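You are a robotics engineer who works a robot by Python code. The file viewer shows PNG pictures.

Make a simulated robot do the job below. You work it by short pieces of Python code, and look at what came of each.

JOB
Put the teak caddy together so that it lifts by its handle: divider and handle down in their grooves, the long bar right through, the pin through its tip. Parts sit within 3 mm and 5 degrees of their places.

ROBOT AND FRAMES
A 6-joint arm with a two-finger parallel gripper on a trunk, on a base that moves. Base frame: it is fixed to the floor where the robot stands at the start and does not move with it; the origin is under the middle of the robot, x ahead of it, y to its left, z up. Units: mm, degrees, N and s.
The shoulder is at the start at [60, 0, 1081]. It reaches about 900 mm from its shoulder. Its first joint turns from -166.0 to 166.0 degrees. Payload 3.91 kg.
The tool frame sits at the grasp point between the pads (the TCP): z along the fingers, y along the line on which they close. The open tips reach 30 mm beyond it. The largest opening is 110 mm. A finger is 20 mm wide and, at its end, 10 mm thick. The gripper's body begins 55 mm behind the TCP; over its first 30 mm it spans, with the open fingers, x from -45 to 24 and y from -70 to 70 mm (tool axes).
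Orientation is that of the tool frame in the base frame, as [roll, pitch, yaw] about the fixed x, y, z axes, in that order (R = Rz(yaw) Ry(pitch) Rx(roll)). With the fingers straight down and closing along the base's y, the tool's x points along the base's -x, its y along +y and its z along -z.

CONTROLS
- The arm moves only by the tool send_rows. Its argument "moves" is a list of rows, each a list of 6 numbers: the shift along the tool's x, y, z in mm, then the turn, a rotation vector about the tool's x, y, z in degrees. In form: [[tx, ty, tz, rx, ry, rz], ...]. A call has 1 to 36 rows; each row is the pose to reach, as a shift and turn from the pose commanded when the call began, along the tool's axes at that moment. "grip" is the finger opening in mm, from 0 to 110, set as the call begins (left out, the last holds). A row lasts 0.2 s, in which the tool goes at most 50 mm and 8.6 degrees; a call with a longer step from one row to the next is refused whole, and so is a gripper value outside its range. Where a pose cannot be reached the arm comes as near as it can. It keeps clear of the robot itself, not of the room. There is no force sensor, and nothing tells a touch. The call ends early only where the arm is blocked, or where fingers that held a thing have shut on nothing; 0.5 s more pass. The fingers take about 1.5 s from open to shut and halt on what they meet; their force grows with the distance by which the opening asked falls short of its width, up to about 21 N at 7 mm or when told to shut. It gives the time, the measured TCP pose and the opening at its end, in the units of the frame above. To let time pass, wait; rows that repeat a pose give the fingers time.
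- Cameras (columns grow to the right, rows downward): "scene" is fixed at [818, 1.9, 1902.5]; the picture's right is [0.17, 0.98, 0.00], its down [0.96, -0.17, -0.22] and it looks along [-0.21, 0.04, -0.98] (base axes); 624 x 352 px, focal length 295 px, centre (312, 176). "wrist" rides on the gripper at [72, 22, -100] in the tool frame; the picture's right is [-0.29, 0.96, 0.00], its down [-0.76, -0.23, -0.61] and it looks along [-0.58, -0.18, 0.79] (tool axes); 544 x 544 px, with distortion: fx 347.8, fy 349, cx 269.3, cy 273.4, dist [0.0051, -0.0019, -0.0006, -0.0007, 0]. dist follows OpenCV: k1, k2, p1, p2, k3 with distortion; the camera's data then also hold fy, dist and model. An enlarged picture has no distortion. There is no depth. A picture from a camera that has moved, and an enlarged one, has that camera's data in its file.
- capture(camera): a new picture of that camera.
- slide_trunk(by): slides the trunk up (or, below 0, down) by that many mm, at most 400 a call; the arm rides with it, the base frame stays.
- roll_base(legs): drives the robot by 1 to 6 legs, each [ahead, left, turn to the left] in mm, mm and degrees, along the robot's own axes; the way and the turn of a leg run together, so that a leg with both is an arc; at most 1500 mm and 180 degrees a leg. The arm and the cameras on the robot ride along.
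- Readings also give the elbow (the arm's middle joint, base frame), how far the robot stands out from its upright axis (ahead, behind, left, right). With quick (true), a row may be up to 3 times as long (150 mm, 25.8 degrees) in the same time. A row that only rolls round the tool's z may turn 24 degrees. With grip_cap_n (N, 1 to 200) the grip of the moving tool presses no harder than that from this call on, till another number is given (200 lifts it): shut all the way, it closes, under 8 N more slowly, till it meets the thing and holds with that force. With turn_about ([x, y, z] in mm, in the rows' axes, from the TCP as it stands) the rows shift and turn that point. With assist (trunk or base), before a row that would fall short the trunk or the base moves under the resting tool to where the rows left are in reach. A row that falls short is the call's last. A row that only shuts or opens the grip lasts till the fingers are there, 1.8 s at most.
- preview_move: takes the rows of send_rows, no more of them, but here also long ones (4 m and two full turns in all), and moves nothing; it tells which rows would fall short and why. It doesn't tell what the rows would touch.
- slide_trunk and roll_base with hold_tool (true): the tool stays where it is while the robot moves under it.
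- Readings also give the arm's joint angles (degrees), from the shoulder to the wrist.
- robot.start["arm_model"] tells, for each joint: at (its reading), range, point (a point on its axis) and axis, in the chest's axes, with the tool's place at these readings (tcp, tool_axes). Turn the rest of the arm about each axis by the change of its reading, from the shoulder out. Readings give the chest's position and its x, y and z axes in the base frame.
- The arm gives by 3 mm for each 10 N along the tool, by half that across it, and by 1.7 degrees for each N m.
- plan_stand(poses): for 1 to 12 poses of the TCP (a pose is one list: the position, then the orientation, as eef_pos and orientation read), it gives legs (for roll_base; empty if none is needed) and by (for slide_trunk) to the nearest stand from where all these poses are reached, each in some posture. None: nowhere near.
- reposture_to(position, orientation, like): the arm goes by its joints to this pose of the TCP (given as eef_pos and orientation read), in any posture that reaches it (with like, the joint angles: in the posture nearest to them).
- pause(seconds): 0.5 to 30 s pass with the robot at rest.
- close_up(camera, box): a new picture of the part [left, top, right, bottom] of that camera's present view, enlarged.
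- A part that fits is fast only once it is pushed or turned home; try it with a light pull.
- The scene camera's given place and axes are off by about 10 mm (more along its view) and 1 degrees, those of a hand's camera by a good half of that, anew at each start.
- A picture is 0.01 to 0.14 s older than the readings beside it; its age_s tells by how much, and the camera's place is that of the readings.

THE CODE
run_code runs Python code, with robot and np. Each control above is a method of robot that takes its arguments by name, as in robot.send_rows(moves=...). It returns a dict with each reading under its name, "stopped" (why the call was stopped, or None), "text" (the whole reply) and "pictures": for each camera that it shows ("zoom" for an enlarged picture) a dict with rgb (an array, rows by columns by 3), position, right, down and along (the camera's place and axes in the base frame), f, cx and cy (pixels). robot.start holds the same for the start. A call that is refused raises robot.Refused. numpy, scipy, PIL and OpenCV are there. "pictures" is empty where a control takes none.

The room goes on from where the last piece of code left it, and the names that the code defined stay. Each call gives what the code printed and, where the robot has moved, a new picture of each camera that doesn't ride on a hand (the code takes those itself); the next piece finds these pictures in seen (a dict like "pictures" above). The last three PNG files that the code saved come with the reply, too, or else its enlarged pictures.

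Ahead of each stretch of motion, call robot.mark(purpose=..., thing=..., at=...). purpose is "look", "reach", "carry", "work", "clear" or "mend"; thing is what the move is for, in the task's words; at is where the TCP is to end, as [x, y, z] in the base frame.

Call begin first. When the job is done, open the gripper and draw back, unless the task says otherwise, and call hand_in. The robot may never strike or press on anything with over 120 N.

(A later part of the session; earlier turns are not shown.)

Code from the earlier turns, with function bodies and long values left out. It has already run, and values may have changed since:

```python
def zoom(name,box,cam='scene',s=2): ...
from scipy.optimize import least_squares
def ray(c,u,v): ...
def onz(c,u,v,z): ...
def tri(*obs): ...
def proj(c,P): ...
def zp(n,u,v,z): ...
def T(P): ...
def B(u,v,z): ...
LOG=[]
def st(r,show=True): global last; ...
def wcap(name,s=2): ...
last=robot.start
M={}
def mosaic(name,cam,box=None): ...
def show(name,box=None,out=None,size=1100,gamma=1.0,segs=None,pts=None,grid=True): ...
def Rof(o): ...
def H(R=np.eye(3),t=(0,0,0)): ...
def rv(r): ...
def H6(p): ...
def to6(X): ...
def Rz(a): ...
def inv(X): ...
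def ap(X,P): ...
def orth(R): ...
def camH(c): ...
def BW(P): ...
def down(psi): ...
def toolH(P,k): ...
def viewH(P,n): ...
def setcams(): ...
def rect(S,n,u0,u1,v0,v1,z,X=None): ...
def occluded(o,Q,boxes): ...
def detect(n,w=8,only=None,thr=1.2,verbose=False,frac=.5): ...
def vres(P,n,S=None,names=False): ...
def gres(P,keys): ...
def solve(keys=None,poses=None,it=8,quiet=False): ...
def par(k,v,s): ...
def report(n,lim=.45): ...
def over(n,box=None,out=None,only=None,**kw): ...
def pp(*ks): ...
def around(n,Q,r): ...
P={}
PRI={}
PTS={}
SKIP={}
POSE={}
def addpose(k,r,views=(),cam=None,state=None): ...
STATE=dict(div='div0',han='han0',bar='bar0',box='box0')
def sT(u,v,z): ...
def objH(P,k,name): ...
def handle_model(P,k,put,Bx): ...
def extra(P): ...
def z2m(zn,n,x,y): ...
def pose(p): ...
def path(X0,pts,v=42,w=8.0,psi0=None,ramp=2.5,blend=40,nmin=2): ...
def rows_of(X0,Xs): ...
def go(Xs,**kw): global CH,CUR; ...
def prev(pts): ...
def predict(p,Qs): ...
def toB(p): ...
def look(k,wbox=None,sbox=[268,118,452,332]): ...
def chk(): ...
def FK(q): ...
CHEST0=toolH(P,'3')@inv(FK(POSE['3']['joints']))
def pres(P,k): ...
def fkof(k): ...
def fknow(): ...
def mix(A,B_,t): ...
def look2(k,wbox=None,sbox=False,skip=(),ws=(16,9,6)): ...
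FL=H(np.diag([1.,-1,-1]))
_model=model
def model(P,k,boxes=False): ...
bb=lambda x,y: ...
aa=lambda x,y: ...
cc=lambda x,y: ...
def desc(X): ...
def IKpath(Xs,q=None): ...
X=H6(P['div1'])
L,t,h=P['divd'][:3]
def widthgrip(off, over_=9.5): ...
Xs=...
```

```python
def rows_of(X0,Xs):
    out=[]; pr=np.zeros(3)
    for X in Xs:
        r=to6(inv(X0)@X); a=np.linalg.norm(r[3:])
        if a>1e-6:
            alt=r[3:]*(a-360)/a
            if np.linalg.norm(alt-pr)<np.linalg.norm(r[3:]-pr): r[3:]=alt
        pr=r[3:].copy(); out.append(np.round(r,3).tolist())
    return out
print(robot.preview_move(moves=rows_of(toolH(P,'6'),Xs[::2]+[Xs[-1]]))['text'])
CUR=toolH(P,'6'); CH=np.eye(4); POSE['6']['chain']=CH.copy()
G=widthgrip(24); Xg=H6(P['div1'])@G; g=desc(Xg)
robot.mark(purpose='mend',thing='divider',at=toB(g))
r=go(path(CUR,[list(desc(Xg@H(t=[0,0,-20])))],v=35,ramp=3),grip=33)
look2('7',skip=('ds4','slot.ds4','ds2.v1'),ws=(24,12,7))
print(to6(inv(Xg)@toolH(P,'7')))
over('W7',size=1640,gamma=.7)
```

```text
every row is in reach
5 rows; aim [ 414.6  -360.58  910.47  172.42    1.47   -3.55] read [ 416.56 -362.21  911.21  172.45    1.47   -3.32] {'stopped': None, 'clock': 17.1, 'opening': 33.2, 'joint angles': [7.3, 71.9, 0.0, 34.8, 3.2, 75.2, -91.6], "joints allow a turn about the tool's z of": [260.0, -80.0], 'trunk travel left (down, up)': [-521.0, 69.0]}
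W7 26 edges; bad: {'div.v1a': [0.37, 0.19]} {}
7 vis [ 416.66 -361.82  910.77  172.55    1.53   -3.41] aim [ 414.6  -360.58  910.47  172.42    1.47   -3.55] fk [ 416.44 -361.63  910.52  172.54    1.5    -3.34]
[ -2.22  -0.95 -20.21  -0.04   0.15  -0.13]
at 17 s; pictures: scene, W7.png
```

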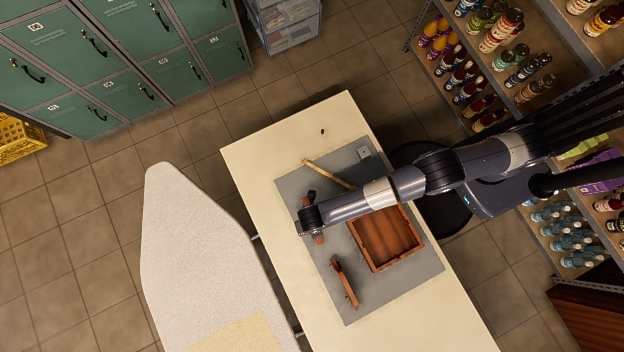

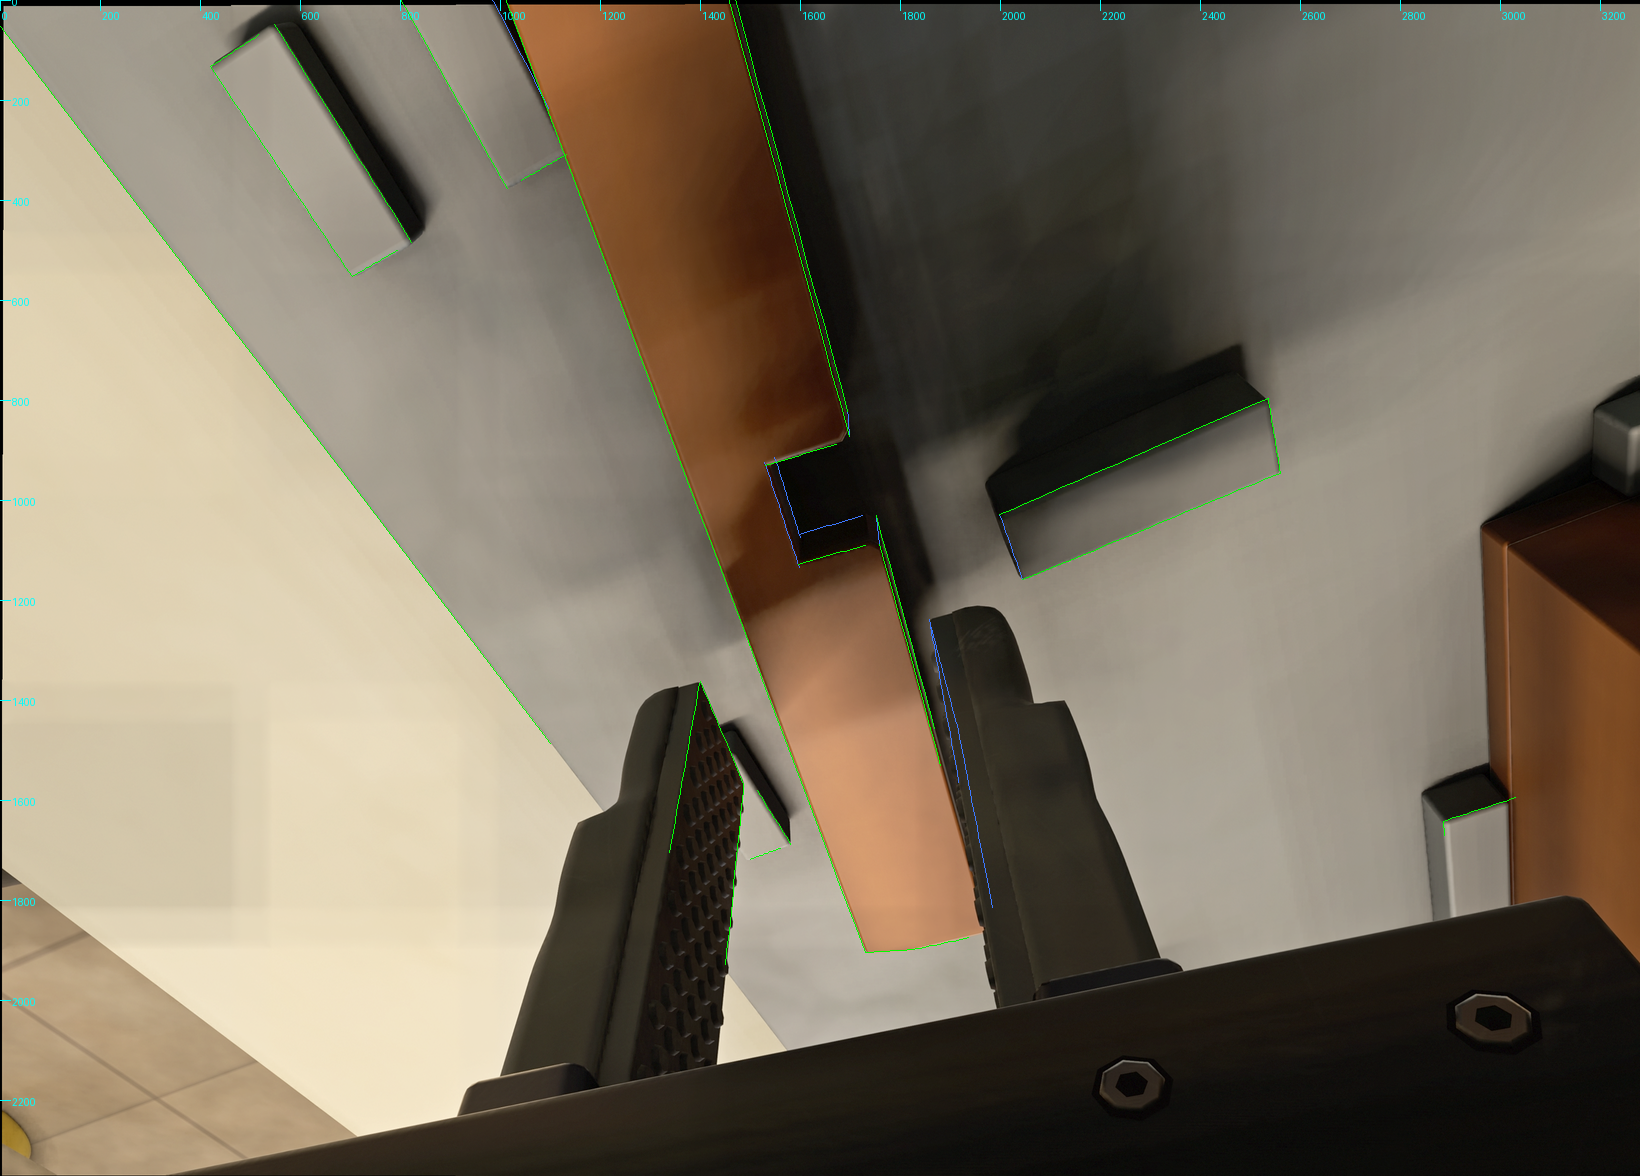

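```python
solve(quiet=True); CUR=toolH(P,'7')
G=widthgrip(23,11.7); Xg=H6(P['div1'])@G
r=go(path(CUR,[list(desc(Xg))],v=12,ramp=2))
r=go([CUR,CUR],grip=0); print('fk',desc(fknow()))
assert 19<r['opening']<26
Xf=fknow(); c=desc(CUR)
r=go(path(CUR,[[c[0],c[1],c[2]+22,c[3],c[4],c[5]]],v=9,ramp=2.5))
par('indiv2',to6(inv(Xf@FL)@H6(P['div1'])),[5,5,5,10,10,10]); STATE['div']='indiv2'
look('8',sbox=False); POSE['8']['H0']=fknow(); setcams()
over('W8',size=1640,gamma=.7)
```

```text
4 rows; aim [ 415.09 -359.74  888.24  172.37    1.21   -3.35] read [ 413.74 -358.25  888.26  172.44    1.06   -3.37] {'stopped': None, 'clock': 18.2, 'opening': 33.2, 'joint angles': [7.6, 72.8, 0.0, 36.9, 3.4, 71.6, -91.9], "joints allow a turn about the tool's z of": [260.0, -80.0], 'trunk travel left (down, up)': [-521.0, 69.0]}
2 rows; aim [ 415.09 -359.74  888.24  172.37    1.21   -3.35] read [ 413.78 -358.79  886.96  172.44    1.06   -3.37] {'stopped': None, 'clock': 19.2, 'opening': 22.8, 'joint angles': [7.6, 72.8, 0.0, 36.8, 3.4, 71.7, -91.8], "joints allow a turn about the tool's z of": [260.0, -80.0], 'trunk travel left (down, up)': [-521.0, 69.0]}
fk [ 413.97 -358.91  889.48  172.21    0.86   -3.4 ]
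5 rows; aim [ 415.09 -359.74  910.25  172.37    1.21   -3.35] read [ 412.47 -357.63  909.36  172.44    1.06   -3.37] {'stopped': None, 'clock': 20.5, 'opening': 22.8, 'joint angles': [7.7, 70.9, 0.0, 37.1, 3.4, 73.5, -91.8], "joints allow a turn about the tool's z of": [260.0, -80.0], 'trunk travel left (down, up)': [-521.0, 69.0]}
at 20 s; pictures: scene, W8.png
```

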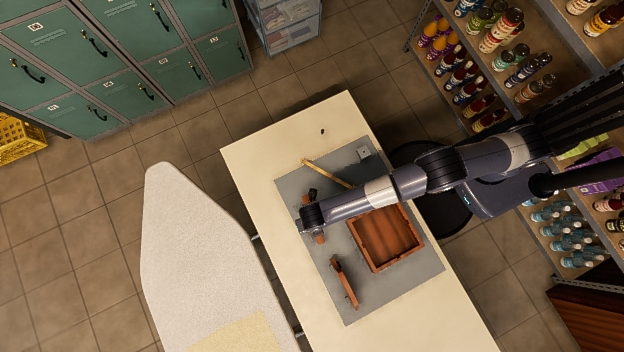

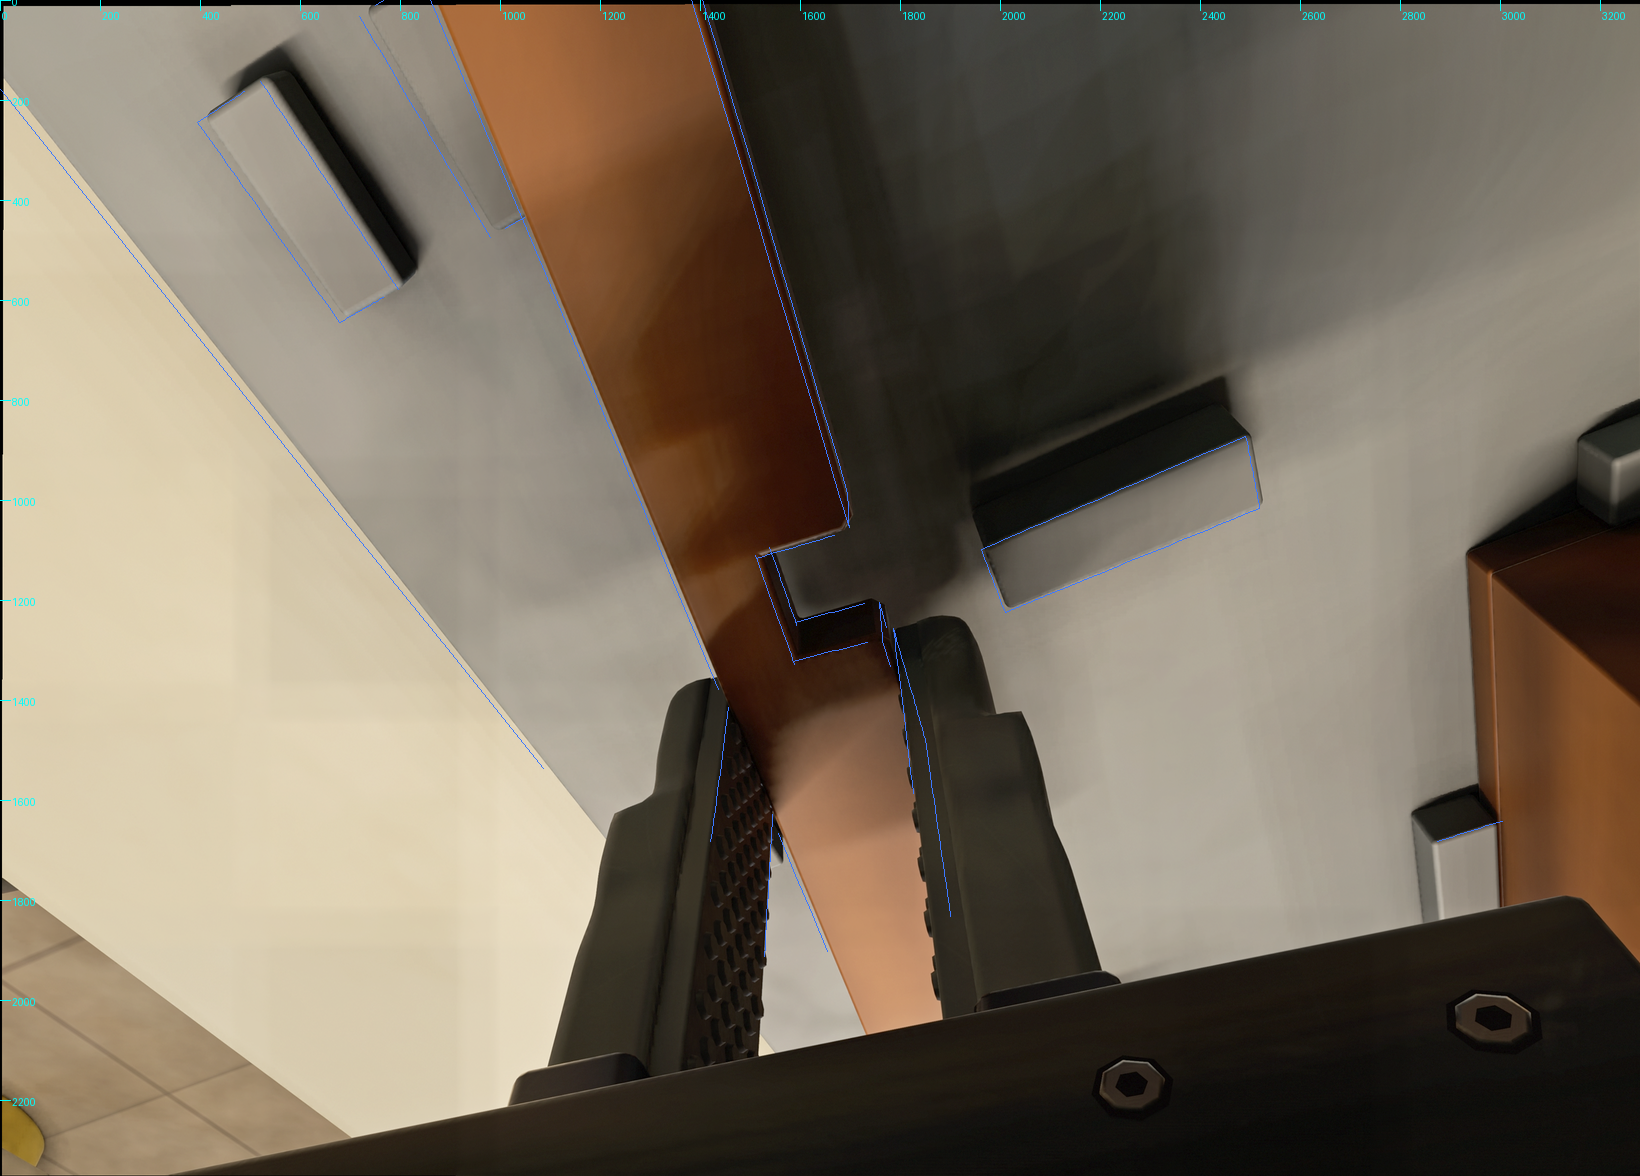

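```python
SKIP['W8']=('f.t','f.n1','div.n','ds4','slot.ds4','ds2.v1','div.s0b','div.s1')
for w in(22,12,7): detect('W8',w); solve(['tool8','indiv2'],['8'],quiet=True)
report('W8',.3); pp('indiv2'); CUR=toolH(P,'8'); print(desc(CUR))
Gi=FL@H6(P['indiv2']); print('tool rel. nominal',to6(inv(widthgrip(23,11.7))@inv(Gi)))
L,t,h=P['divd'][:3]; ho=P['hold']; off=inv(Gi)[0,3]
th=83; R=rv([90-th,0,0])@Rz(180); Xd=H(R,np.array([ho[0]-12.5+off,-77,ho[4]+.3])-R@np.array([0,t,0])); Xp=Xd@inv(Gi); p=desc(Xp); print('place',p)
g=desc(CUR)
Xs=path(CUR,[[g[0]-10,g[1]+15,960,g[3]-18,0,0],[p[0]+30,-190,965,45,-32,0],[p[0],p[1]-5,p[2]+38,p[3],p[4]+5,p[5]],[p[0],p[1],p[2]+12,*p[3:]]],psi0=172,blend=[40,60,22],ramp=3)
print(len(Xs)); print(IKpath(Xs).round(0)[::2])
cor=np.array([[s*L,y*t,z] for s in(-1,1) for y in(-1,1) for z in(0,h)]); body=np.array([[x,y,-55] for x in(-45,24) for y in(-70,70)])
for X in Xs[-10:]:
    b_=ap(X,body); print(desc(X),'div low',ap(X@Gi,cor)[:,2].min().round(1),'body low',b_[b_[:,2].argmin()])
b_=ap(Xp,body); print(b_)
print(robot.preview_move(moves=rows_of(CUR,Xs+[Xp]))['text'])
```

```text
W8 19 edges; bad: {'f.n0': [0.34, 0.3]} {}
indiv2 [  22.21   11.77  -25.12    2.89  125.41 -127.22] +- [0.51 0.21 1.04 1.17 0.84 0.78]
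[ 413.39 -357.86  909.84  172.34    1.     -3.4 ]
tool rel. nominal [ 1.87  0.54 -1.76  0.82 -2.25 -0.36]
place [226.2  -47.17 892.61  -1.62 -82.12   3.27]
28
[[  8.  70.   0.  38.   3.  74. -90.   0.]
 [  8.  65.   0.  43.   1.  72. -78.   0.]
 [ 10.  59.   0.  52.   1.  66. -64.   0.]
 [ 12.  54.   0.  61.   2.  57. -52.   0.]
 [ 15.  50.   0.  69.   4.  49. -41.   0.]
 [ 19.  47.   0.  76.   8.  41. -33.   0.]
 [ 22.  44.   0.  82.  14.  34. -26.   0.]
 [ 26.  42.   0.  88.  25.  29. -24.   0.]
 [ 31.  40.   0.  95.  45.  23. -33.   0.]
 [ 37.  40.   0. 102.  79.  23. -58.   0.]
 [ 43.  41.   0. 109. 108.  33. -81.   0.]
 [ 51.  46.   0. 115. 119.  50. -89.   0.]
 [ 59.  54.   0. 117. 120.  67. -88.   0.]
 [ 64.  65.   0. 115. 117.  80. -90.   0.]]
[ 254.74 -168.03  958.26   39.25  -39.72    0.63] div low 885.9 body low [229.34 -79.41 956.47]
[ 249.12 -152.68  955.29   32.91  -44.38    0.92] div low 885.6 body low [231.61 -62.79 944.63]
[ 244.62 -136.51  951.63   26.94  -49.52    1.27] div low 886.1 body low [234.72 -47.02 931.79]
[ 240.92 -119.83  947.49   21.26  -54.97    1.66] div low 887.7 body low [238.31 -32.32 918.57]
[ 237.28 -103.1   943.32   15.61  -60.45    2.06] div low 891.3 body low [241.91 -18.9  906.04]
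[233.64 -86.38 939.14   9.95 -65.92   2.46] div low 896.7 body low [245.43  -6.61 894.44]
[230.01 -69.67 934.81   4.31 -71.42   2.85] div low 903.5 body low [248.79   4.76 883.74]
[227.24 -55.83 925.89   0.   -76.69   3.15] div low 904.3 body low [251.19  13.03 869.45]
[226.23 -48.85 912.51  -1.56 -80.56   3.26] div low 895.6 body low [251.95  15.88 852.1 ]
[226.2  -47.17 904.61  -1.62 -82.12   3.27] div low 888.6 body low [251.92  15.89 842.46]
[[182.97  18.53 831.25]
 [183.82  -0.55 969.94]
 [251.92  15.89 830.46]
 [252.77  -3.18 969.16]]
every row is in reach
at 20 s; pictures: scene
```

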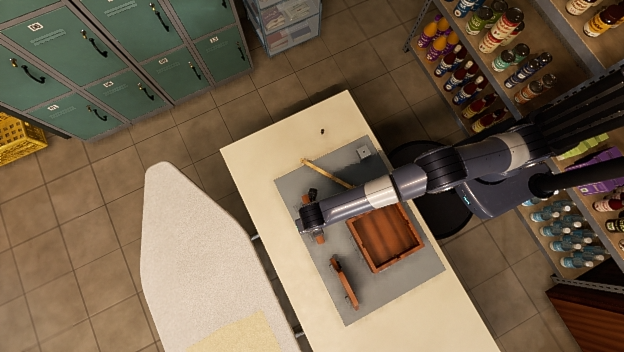

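```python
p=np.array([226.2,-47.2,892.6,0,-83,0])
robot.mark(purpose='mend',thing='divider',at=toB(p))
Xs=path(CUR,[[g[0]-10,g[1]+15,965,g[3]-18,0,0],[p[0]+30,-190,988,45,-32,0],[p[0],p[1]-5,p[2]+45,p[3],p[4]+5,p[5]],[p[0],p[1],p[2]+12,*p[3:]]],psi0=172,blend=[40,60,25],ramp=3)
r=go(Xs); print('fk',desc(fknow()))
look('9',sbox=[300,110,440,226]); POSE['9']['H0']=fknow(); setcams()
over('W9',size=1640,gamma=.7); over('S9',size=1260,gamma=.7)
```

```text
28 rows; aim [226.2 -47.2 904.6   0.  -83.   -0. ] read [223.14 -48.17 904.86   0.09 -83.1    0.02] {'stopped': None, 'clock': 26.6, 'opening': 22.8, 'joint angles': [64.9, 67.6, 0.0, 112.1, 114.3, 83.0, -89.7], "joints allow a turn about the tool's z of": [260.0, -80.0], 'trunk travel left (down, up)': [-521.0, 69.0]}
fk [225.92 -48.74 904.82  -0.15 -83.04   0.17]
at 27 s; pictures: scene, W9.png, S9.png
```

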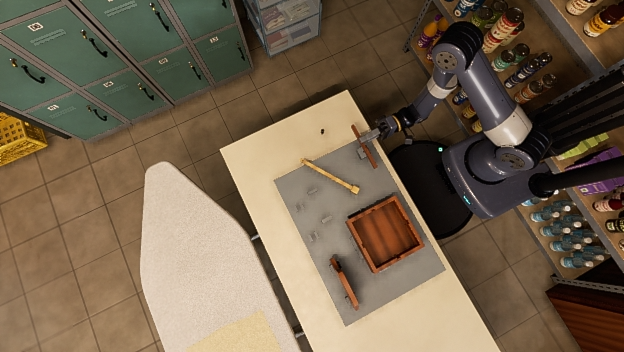

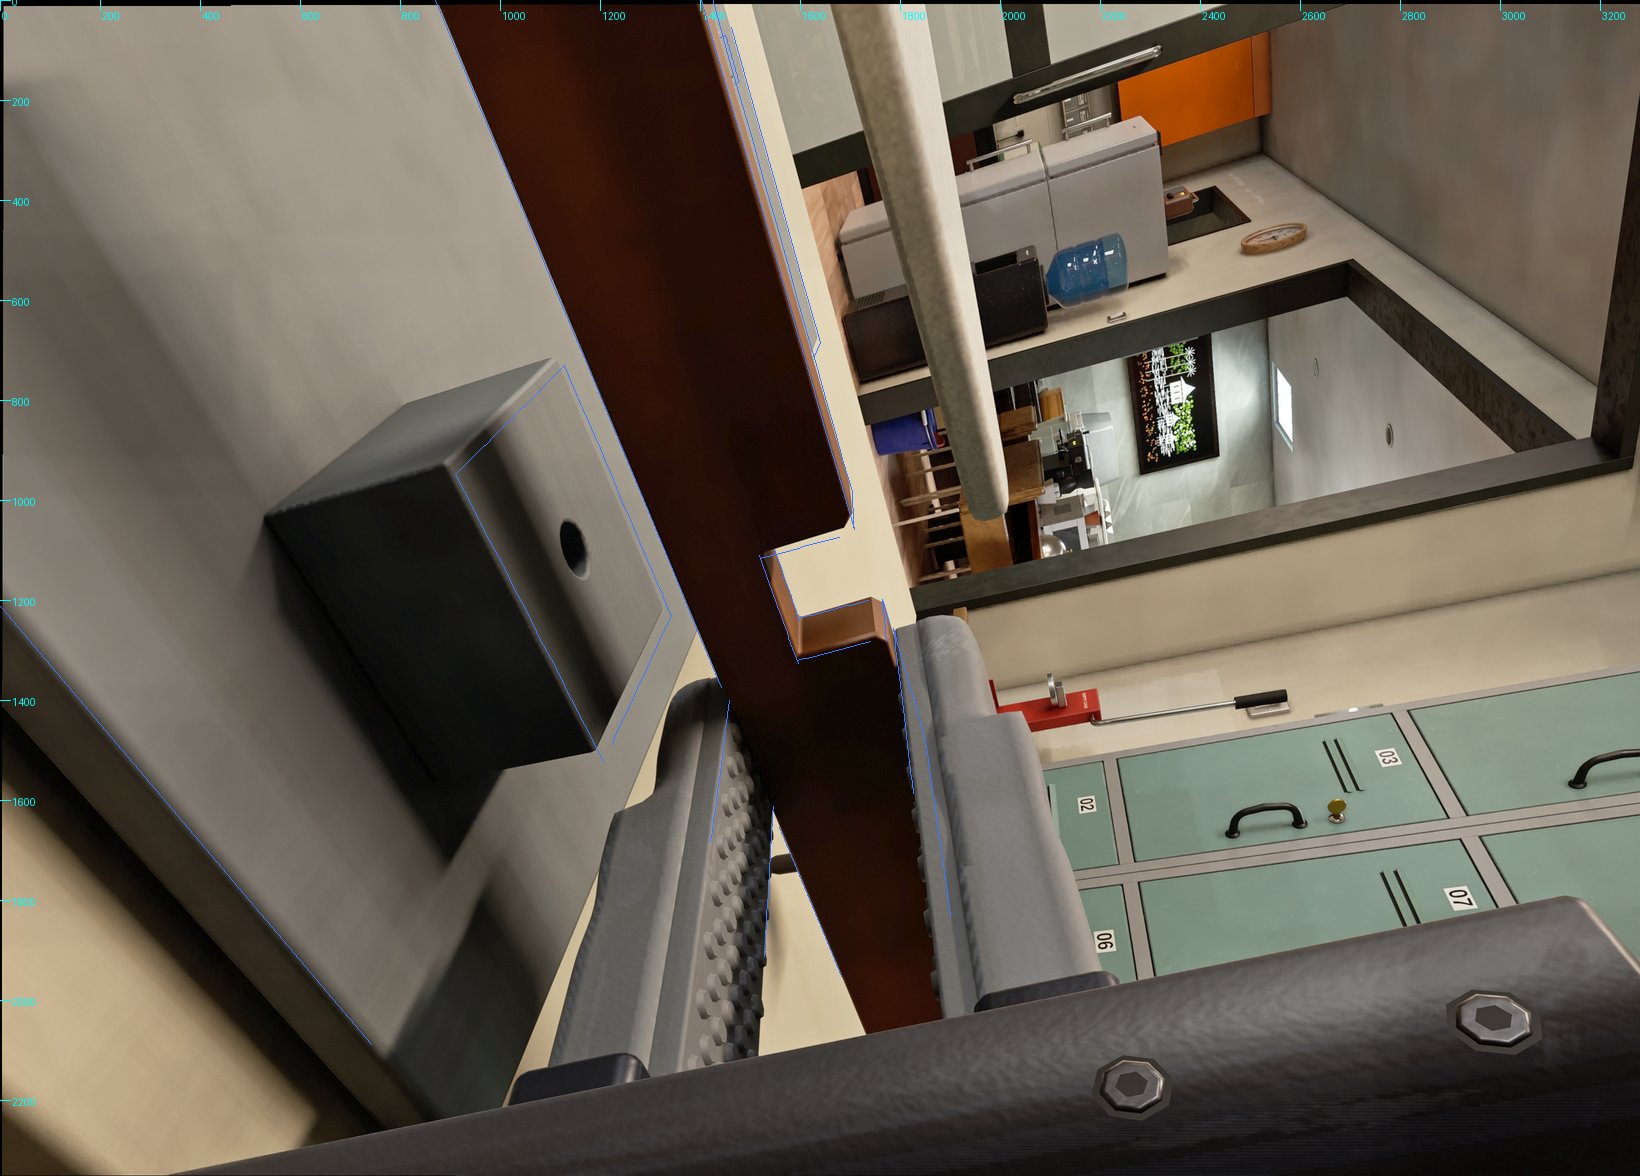

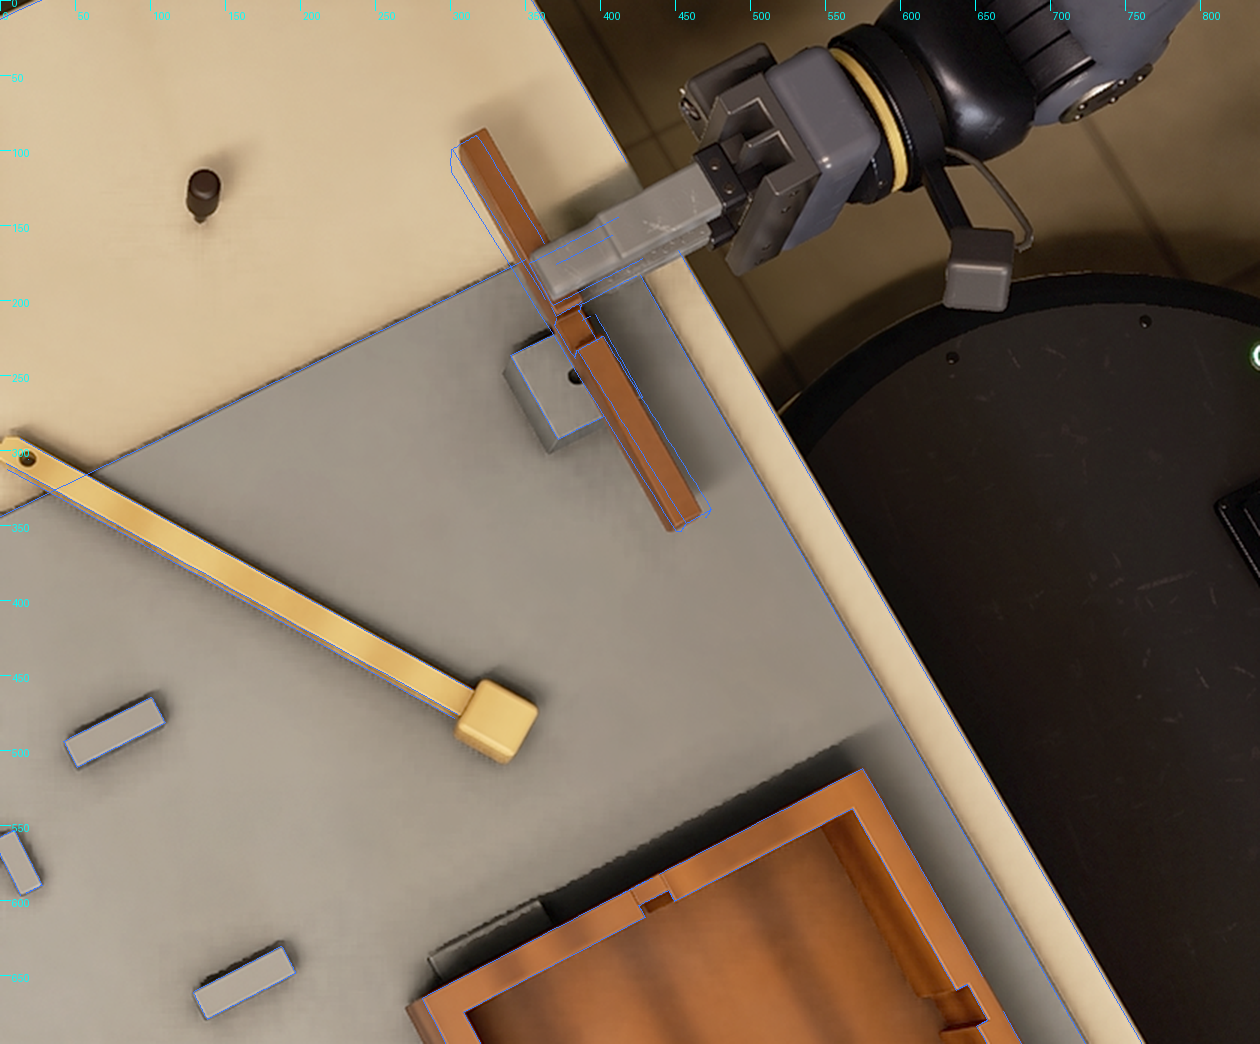

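```python
s15=lambda x,y:(x/1.5-.5,y/1.5-.5)
PTS['W9']=[('hold.v0',1,(1110,712),.4),('hold.v1',1,(893,925),.4),('hold.v1',0,(1195,1503),.4),('hold.v0',0,(1326,1220),.4),('div.m1a',0,(1596,1312),.4)]
PTS['S9']=[('div.e1',0,s15(487,128),.4),('div.e1',1,s15(459,141),.4),('div.e0',0,s15(702,514),.4),('div.e0',1,s15(673,528),.4)]
solve(['tool9','indiv2'],['9'])
SKIP['W9']=('f.t','f.n1','f.f','div.n','ds','slot','div.s1','mat.v0','r1','r2','bar'); SKIP['S9']=('div.n','div.m','div.v','div.w','div.b0','mat','hold.u0')
for w in (10,7):
    detect('W9',w); detect('W8',w); detect('S9',2,only=('div','hold','r1','r2','box')); solve()
PTS['W9']=[];PTS['S9']=[]; solve()
report('W9',.3); report('S9'); report('W8',.3); pp('ext','hold','mat','divd','fin','boxd','hole'); chk()
Gi=FL@H6(P['indiv2']); print('tool rel. nominal',to6(inv(widthgrip(23,11.7))@inv(Gi)))
L,t,h=P['divd'][:3]
print(ap(toolH(P,'9')@Gi,[[x,y*t,0] for x in(12,0,-28) for y in(-1,1)]))
over('W9',[300,300,2200,2100],'a',size=1425,gamma=.6)
```

```text
solve n 46 median|r| 0.26 rms 0.67
solve n 1049 median|r| 0.35 rms 0.66
solve n 1055 median|r| 0.35 rms 0.66
solve n 1037 median|r| 0.34 rms 0.65
W9 15 edges; bad: {} {}
S9 30 edges; bad: {'div.e0': [-0.63, -1.23], 'div.s1b': [0.4, -0.67]} {}
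W8 20 edges; bad: {'div.f0': [0.36, 0.3]} {}
ext [-2.02 -1.86 -8.63 -0.17 -0.31 -0.03] +- [0.13 0.17 0.27 0.05 0.04 0.05]
hold [238.73 278.54 -94.07 -54.33 875.86] +- [0.15 0.16 0.14 0.12 0.18]
mat [ 199.    757.69 -418.44  -20.    850.  ] +- [0.01 0.6  0.41 0.01 0.01]
divd [89.13  5.74 23.47  8.13 11.21] +- [0.11 0.03 0.07 0.12 0.08]
fin [ 9.79 30.01  0.75  9.88] +- [0.07 0.1  0.09 0.1 ]
boxd [96.7  96.66 11.68 56.38  6.49  7.48  6.87  6.8 ] +- [0.11 0.11 0.04 0.27 0.04 0.17 0.07 0.08]
hole [32.12 43.59] +- [0.31 0.31]
2 vis [ 249.75  -46.92 1131.05   89.18   -0.02   -0.04] read-vis [-1.33  0.85 -1.41 -0.   -0.08  0.04]
3 vis [ 316.88 -243.4  1048.15  142.86   -0.04    0.02] read-vis [-1.75  1.59  0.39  0.02  0.04 -0.02] vis-cmd [-1.96  1.71  0.96 -0.19 -0.05  0.03]
4 vis [ 361.1  -375.98  931.87  179.99    0.04   -0.14] read-vis [-0.7  -0.12  0.07 -0.02  0.06  0.04] vis-cmd [ 2.24 -0.99 -1.44  0.16  0.06 -0.17]
5 vis [ 361.05 -378.15  885.73  179.95    0.06   -0.16] read-vis [-1.57 -0.49 -0.59  0.03 -0.06  0.06] vis-cmd [-0.38  0.18  1.79 -0.03  0.07 -0.12]
6 vis [ 422.49 -295.05  958.03  180.     -0.07    0.25] read-vis [-0.85  0.5  -0.29 -0.02 -0.03  0.05] vis-cmd [ 173.96  111.41 -174.34   90.88   -0.12    0.54]
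7 vis [ 416.79 -361.91  910.56  172.54    1.51   -3.36] read-vis [-0.35 -0.35  0.38 -0.11 -0.04  0.04] vis-cmd [ 2.13 -1.26  0.27  0.13  0.05  0.15]
8 vis [ 413.48 -357.96  909.71  172.33    0.99   -3.39] read-vis [-0.93  0.23 -0.47  0.09  0.07  0.02] vis-cmd [-1.71  1.86 -0.41 -0.03 -0.21 -0.05]
9 vis [224.43 -48.78 905.1   -0.13 -83.13   0.2 ] read-vis [-1.1   0.57 -0.36  0.19  0.03 -0.15] vis-cmd [-1.92 -1.51  0.63 -0.12 -0.12  0.19]
tool rel. nominal [ 0.04 -0.43 -0.31 -0.45  0.31  0.32]
[[235.18 -65.89 891.47]
 [235.09 -77.28 890.01]
 [247.18 -65.98 891.4 ]
 [247.09 -77.37 889.93]
 [275.18 -66.18 891.22]
 [275.09 -77.57 889.75]]
at 27 s; pictures: a.png
```

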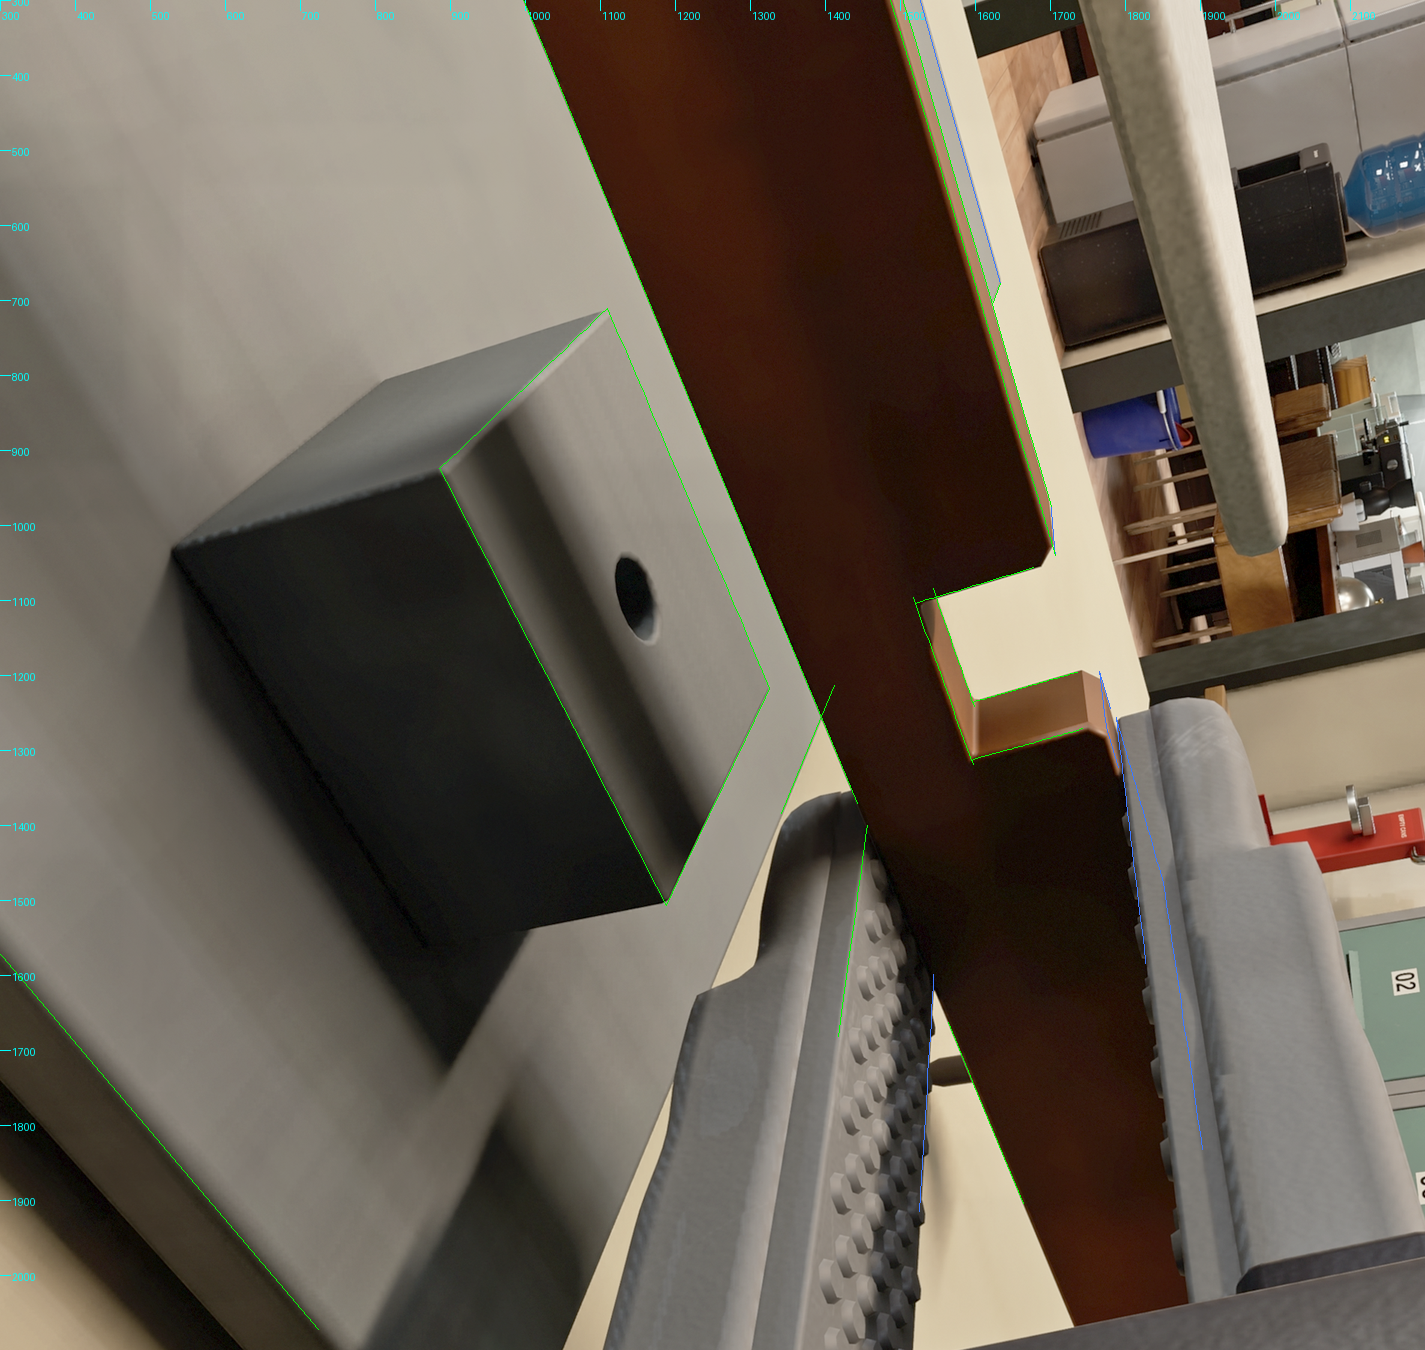

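```python
CUR=toolH(P,'9'); c=desc(CUR)
r=go(path(CUR,[[c[0]+1.3,c[1]+2.5,c[2]-13.6,0,-83.5,0]],v=7,ramp=2.5)); print('fk',desc(fknow()))
r=go([CUR],grip=32); print('fk',desc(fknow()))
X=fknow()@Gi; par('div2',[X[0,3],X[1,3],876,0,0,180],[5,5,.5,.3,.3,5]); STATE['div']='div2'
look('10',wbox=[40,20,380,380],sbox=[320,114,424,172]); POSE['10']['H0']=toolH(P,'9')@inv(fkof('9'))@fkof('10'); setcams()
over('W10',size=1300,gamma=.7); over('S10',size=1248,gamma=.7)
```

```text
5 rows; aim [225.73 -46.28 891.5   -0.   -83.5    0.  ] read [225.74 -44.99 890.24  -0.21 -83.2    0.16] {'stopped': None, 'clock': 28.6, 'opening': 22.8, 'joint angles': [65.4, 70.2, 0.0, 111.2, 114.0, 83.7, -91.2], "joints allow a turn about the tool's z of": [260.0, -80.0], 'trunk travel left (down, up)': [-521.0, 69.0]}
fk [227.19 -45.43 890.89  -0.2  -83.07   0.18]
1 rows; aim [225.73 -46.28 891.5   -0.   -83.5    0.  ] read [225.94 -45.69 889.54  -0.3  -83.2    0.14] {'stopped': None, 'clock': 29.2, 'opening': 31.8, 'joint angles': [65.3, 70.3, 0.0, 111.2, 114.1, 83.7, -91.2], "joints allow a turn about the tool's z of": [260.0, -80.0], 'trunk travel left (down, up)': [-521.0, 69.0]}
fk [227.73 -45.75 890.22  -0.28 -83.03   0.16]
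at 29 s; pictures: scene, W10.png, S10.png
```

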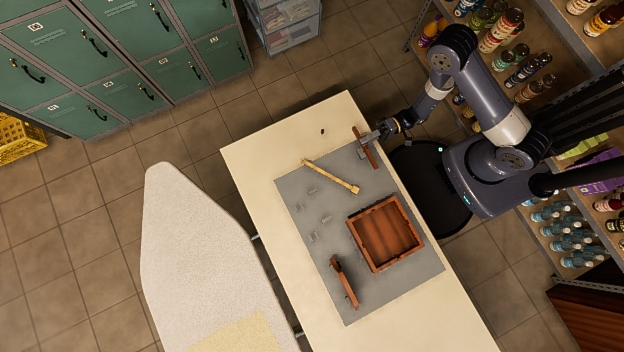

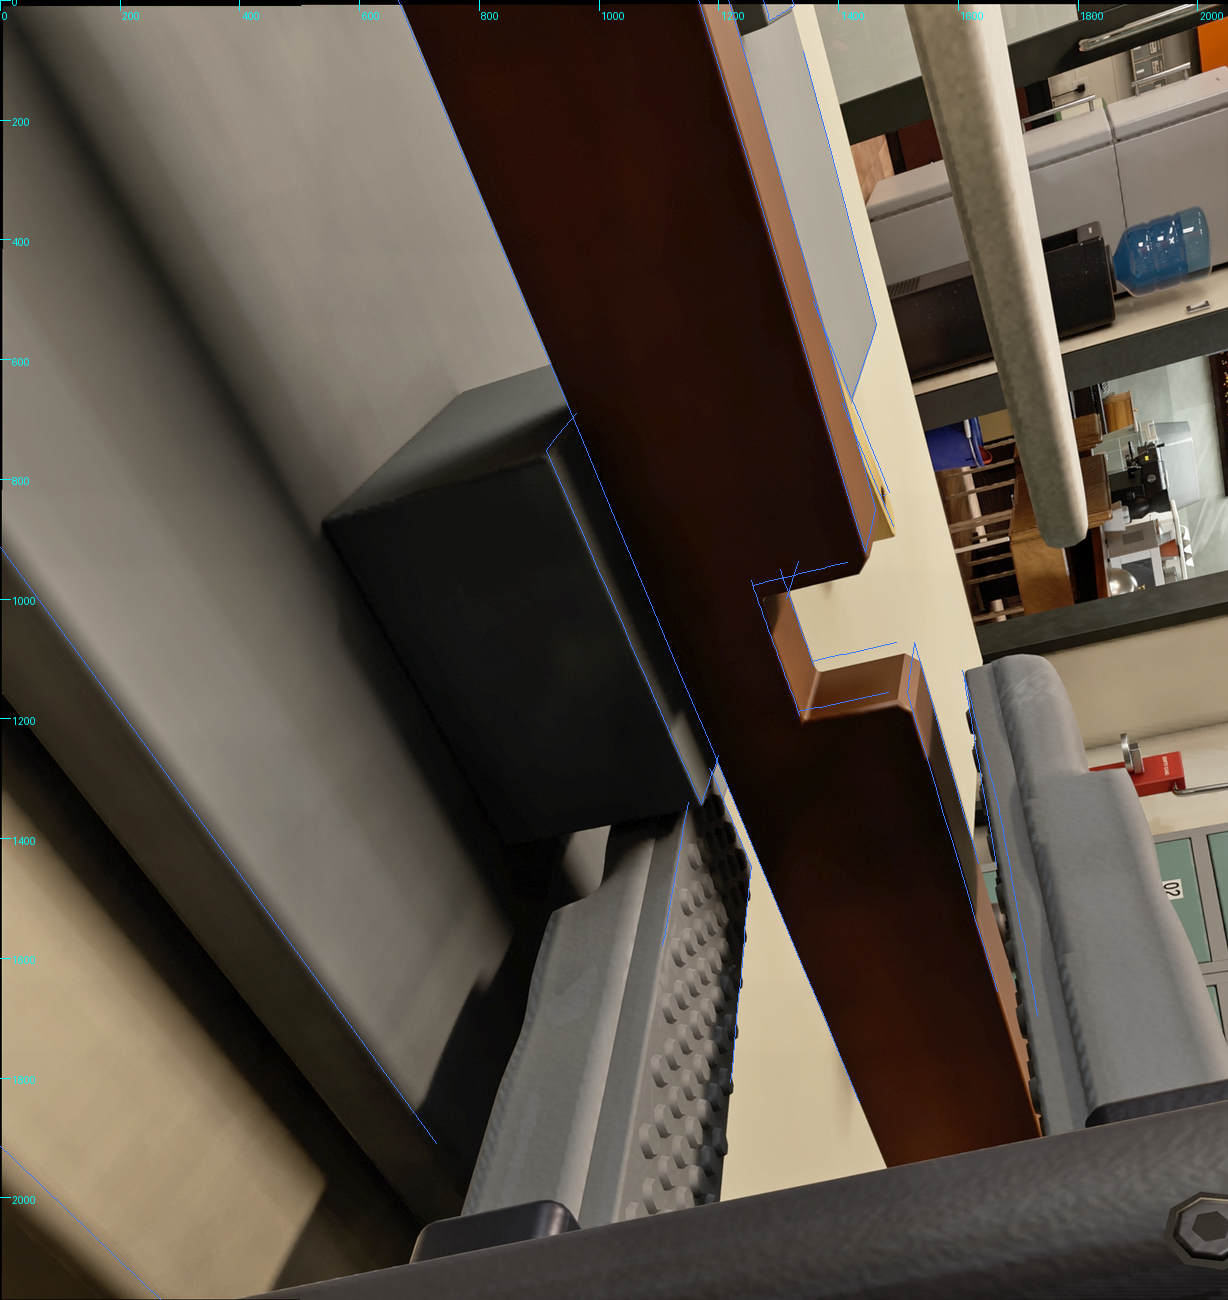

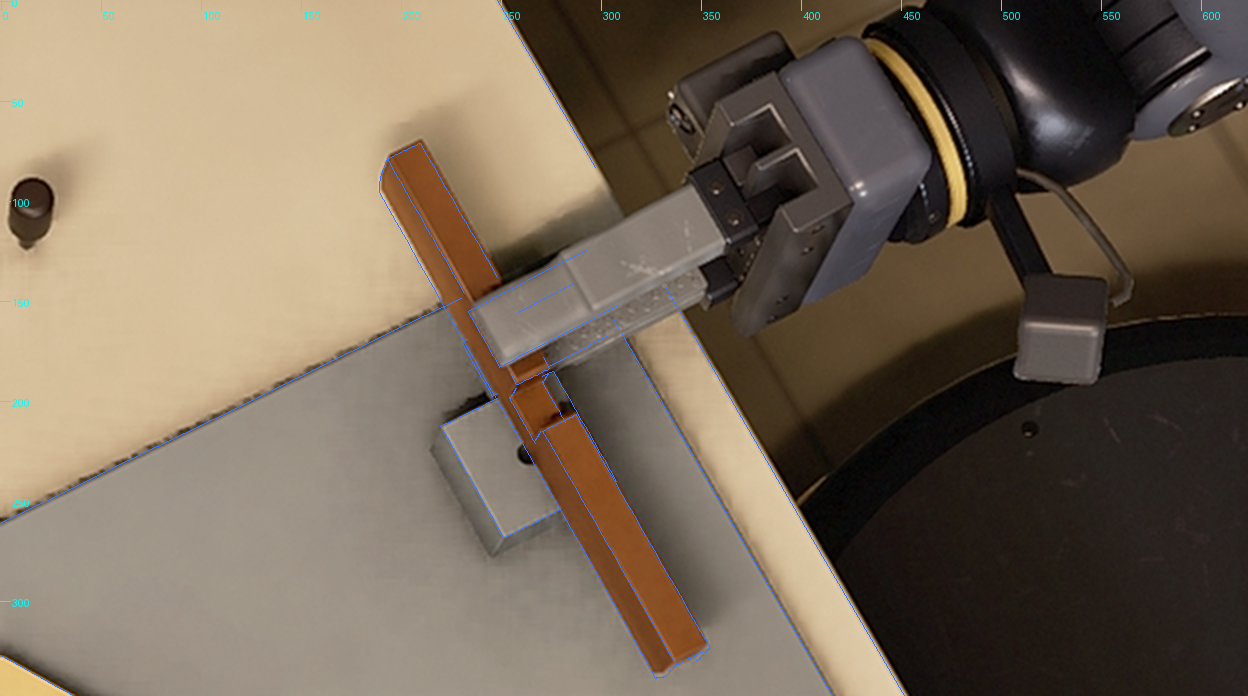

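```python
SKIP['W10']=('f.t','f.n1','f.f','div.n','ds','slot','mat','r1','r2','bar'); SKIP['S10']=('div.n','div.m','div.v','div.w','div.b0','mat','hold.u0')
detect('S10',2,only=('div',))
for w in(20,10,7): detect('W10',w); solve(['tool10','div2','op10'],['10'],quiet=True)
report('W10',.3); pp('div2'); CUR=toolH(P,'10'); print(desc(CUR))
def fingerpts(op):
    Q=[[x,s*y,z] for x in(-10,0,10) for s in(-1,1) for y,z in((op/2,30),(op/2+10,30),(op/2,20),(op/2+11,20),(op/2,8),(op/2+15,8),(op/2,-20),(op/2+18,-20),(op/2+22,-45))]
    Q+=[[x,y,z] for x in(-45,-10,24) for y in(-70,-35,0,35,70) for z in(-55,-85)]+[[x,y,z] for x in(55,90) for y in(5,40) for z in(-95,-130)]
    return np.array(Q,float)
def boxdist(Q,Bx):
    d=[]
    for X,lo,hi in Bx: q=ap(inv(X),Q); d.append(np.linalg.norm(np.maximum(np.maximum(np.array(lo)-q,q-np.array(hi)),0),axis=1).min())
    return round(float(min(d)),1)
def world(k): return [b for b in model(P,k,True)[1] if len(b)==3]+[(np.eye(4),[-4,-545,800],[1500,5,840]),(np.eye(4),[108,-186,840],[130,-164,890])]
d=P['div2']; c=desc(CUR)
Xs=path(CUR,[[c[0]-4,c[1]+34,c[2]+4,0,-83,0],[222,-30,968,0,-58,0],[d[0]+24,d[1]+4,962,0,-10,0],[d[0]+26,d[1],940,d[5]-180,0,0]],blend=[16,35,20],v=35,w=7.5,ramp=3)
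J=IKpath(Xs); Wd=world('10')
for X,j in zip(Xs,J): print(desc(X),j.round(0),boxdist(ap(X,fingerpts(32)),Wd))
print(robot.preview_move(moves=rows_of(CUR,Xs))['text'])
```

```text
W10 13 edges; bad: {} {}
div2 [249.72 -68.25 876.43   0.12  -0.11 179.58] +- [0.12 0.1  0.11 0.13 0.26 0.08]
[226.92 -45.68 890.73  -0.28 -83.14   0.16]
[225.89 -36.93 891.76  -0.21 -83.1    0.12] [ 67.  70.   0. 112. 112.  84. -91.   0.] 2.8
[223.57 -18.03 896.54  -0.05 -82.18   0.03] [ 71.  69.   0. 113. 109.  83. -92.   0.] 10.2
[222.65 -17.14 916.6    0.   -75.54   0.  ] [ 70.  60.   0. 116. 108.  75. -87.   0.] 17.8
[222.48 -22.37 937.23   0.   -68.41   0.  ] [ 68.  52.   0. 118. 107.  65. -80.   0.] 21.2
[224.67 -27.55 951.38   0.   -61.28   0.  ] [ 65.  44.   0. 119. 105.  56. -72.   0.] 25.3
[229.13 -32.69 959.34   0.   -54.16   0.  ] [ 61.  39.   0. 119. 101.  47. -63.   0.] 29.2
[234.94 -37.81 963.55   0.   -47.03   0.  ] [ 57.  35.   0. 118.  93.  38. -51.   0.] 31.5
[241.72 -42.91 965.13   0.   -39.9    0.  ] [ 53.  32.   0. 117.  82.  32. -36.   0.] 32.5
[249.18 -48.   964.85   0.   -32.78   0.  ] [ 48.  30.   0. 115.  64.  27. -16.   0.] 32.6
[256.86 -53.08 963.96   0.   -25.65   0.  ] [ 44.  30.   0. 112.  44.  26.   7.   0.] 32.0
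[264.1  -58.01 962.02  -0.02 -18.52   0.  ] [ 40.  30.   0. 109.  25.  29.  28.   0.] 30.4
[270.18 -62.52 957.37  -0.1  -11.4    0.  ] [ 36.  32.   0. 105.  12.  35.  43.   0.] 26.8
[274.05 -65.93 950.01  -0.23  -5.22   0.  ] [ 34.  34.   0. 102.   5.  40.  52.   0.] 21.3
[275.42 -67.67 943.09  -0.36  -1.42   0.  ] [32. 36.  0. 99.  1. 43. 56.  0.] 16.4
[275.72 -68.25 940.    -0.42   0.     0.  ] [32. 37.  0. 99.  0. 44. 58.  0.] 14.3
every row is in reach
at 29 s; pictures: scene
```

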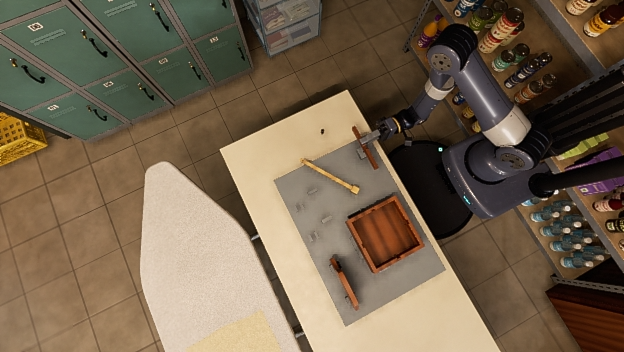

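```python
robot.mark(purpose='mend',thing='divider',at=toB([d[0]+24,d[1],908]))
Xs=path(CUR,[[c[0]-4,c[1]+36,c[2]+4,0,-83,0],[222,-30,968,0,-58,0],[d[0]+22,d[1]+4,962,0,-10,0],[d[0]+24,d[1],938,d[5]-180,0,0]],blend=[16,35,20],v=30,w=7.2,ramp=3)
r=go(Xs)
look2('11',skip=('ds','slot','div.m','div.w','div.v'),ws=(30,14,7))
over('W11',size=1640,gamma=.7)
```

```text
16 rows; aim [273.72 -68.25 938.    -0.42   0.    -0.  ] read [273.28 -68.24 936.54  -0.22  -0.3    0.2 ] {'stopped': None, 'clock': 32.7, 'opening': 31.8, 'joint angles': [31.9, 37.6, 0.0, 98.6, -0.1, 43.4, 57.4], "joints allow a turn about the tool's z of": [110.0, -230.0], 'trunk travel left (down, up)': [-521.0, 69.0]}
W11 16 edges; bad: {'mat.v1': [-0.27, -0.57]} {}
11 vis [274.05 -68.43 937.49  -0.2   -0.34   0.31] aim [273.72 -68.25 938.    -0.42   0.    -0.  ] fk [274.5  -68.76 937.46  -0.1   -0.24   0.28]
at 33 s; pictures: scene, W11.png
```

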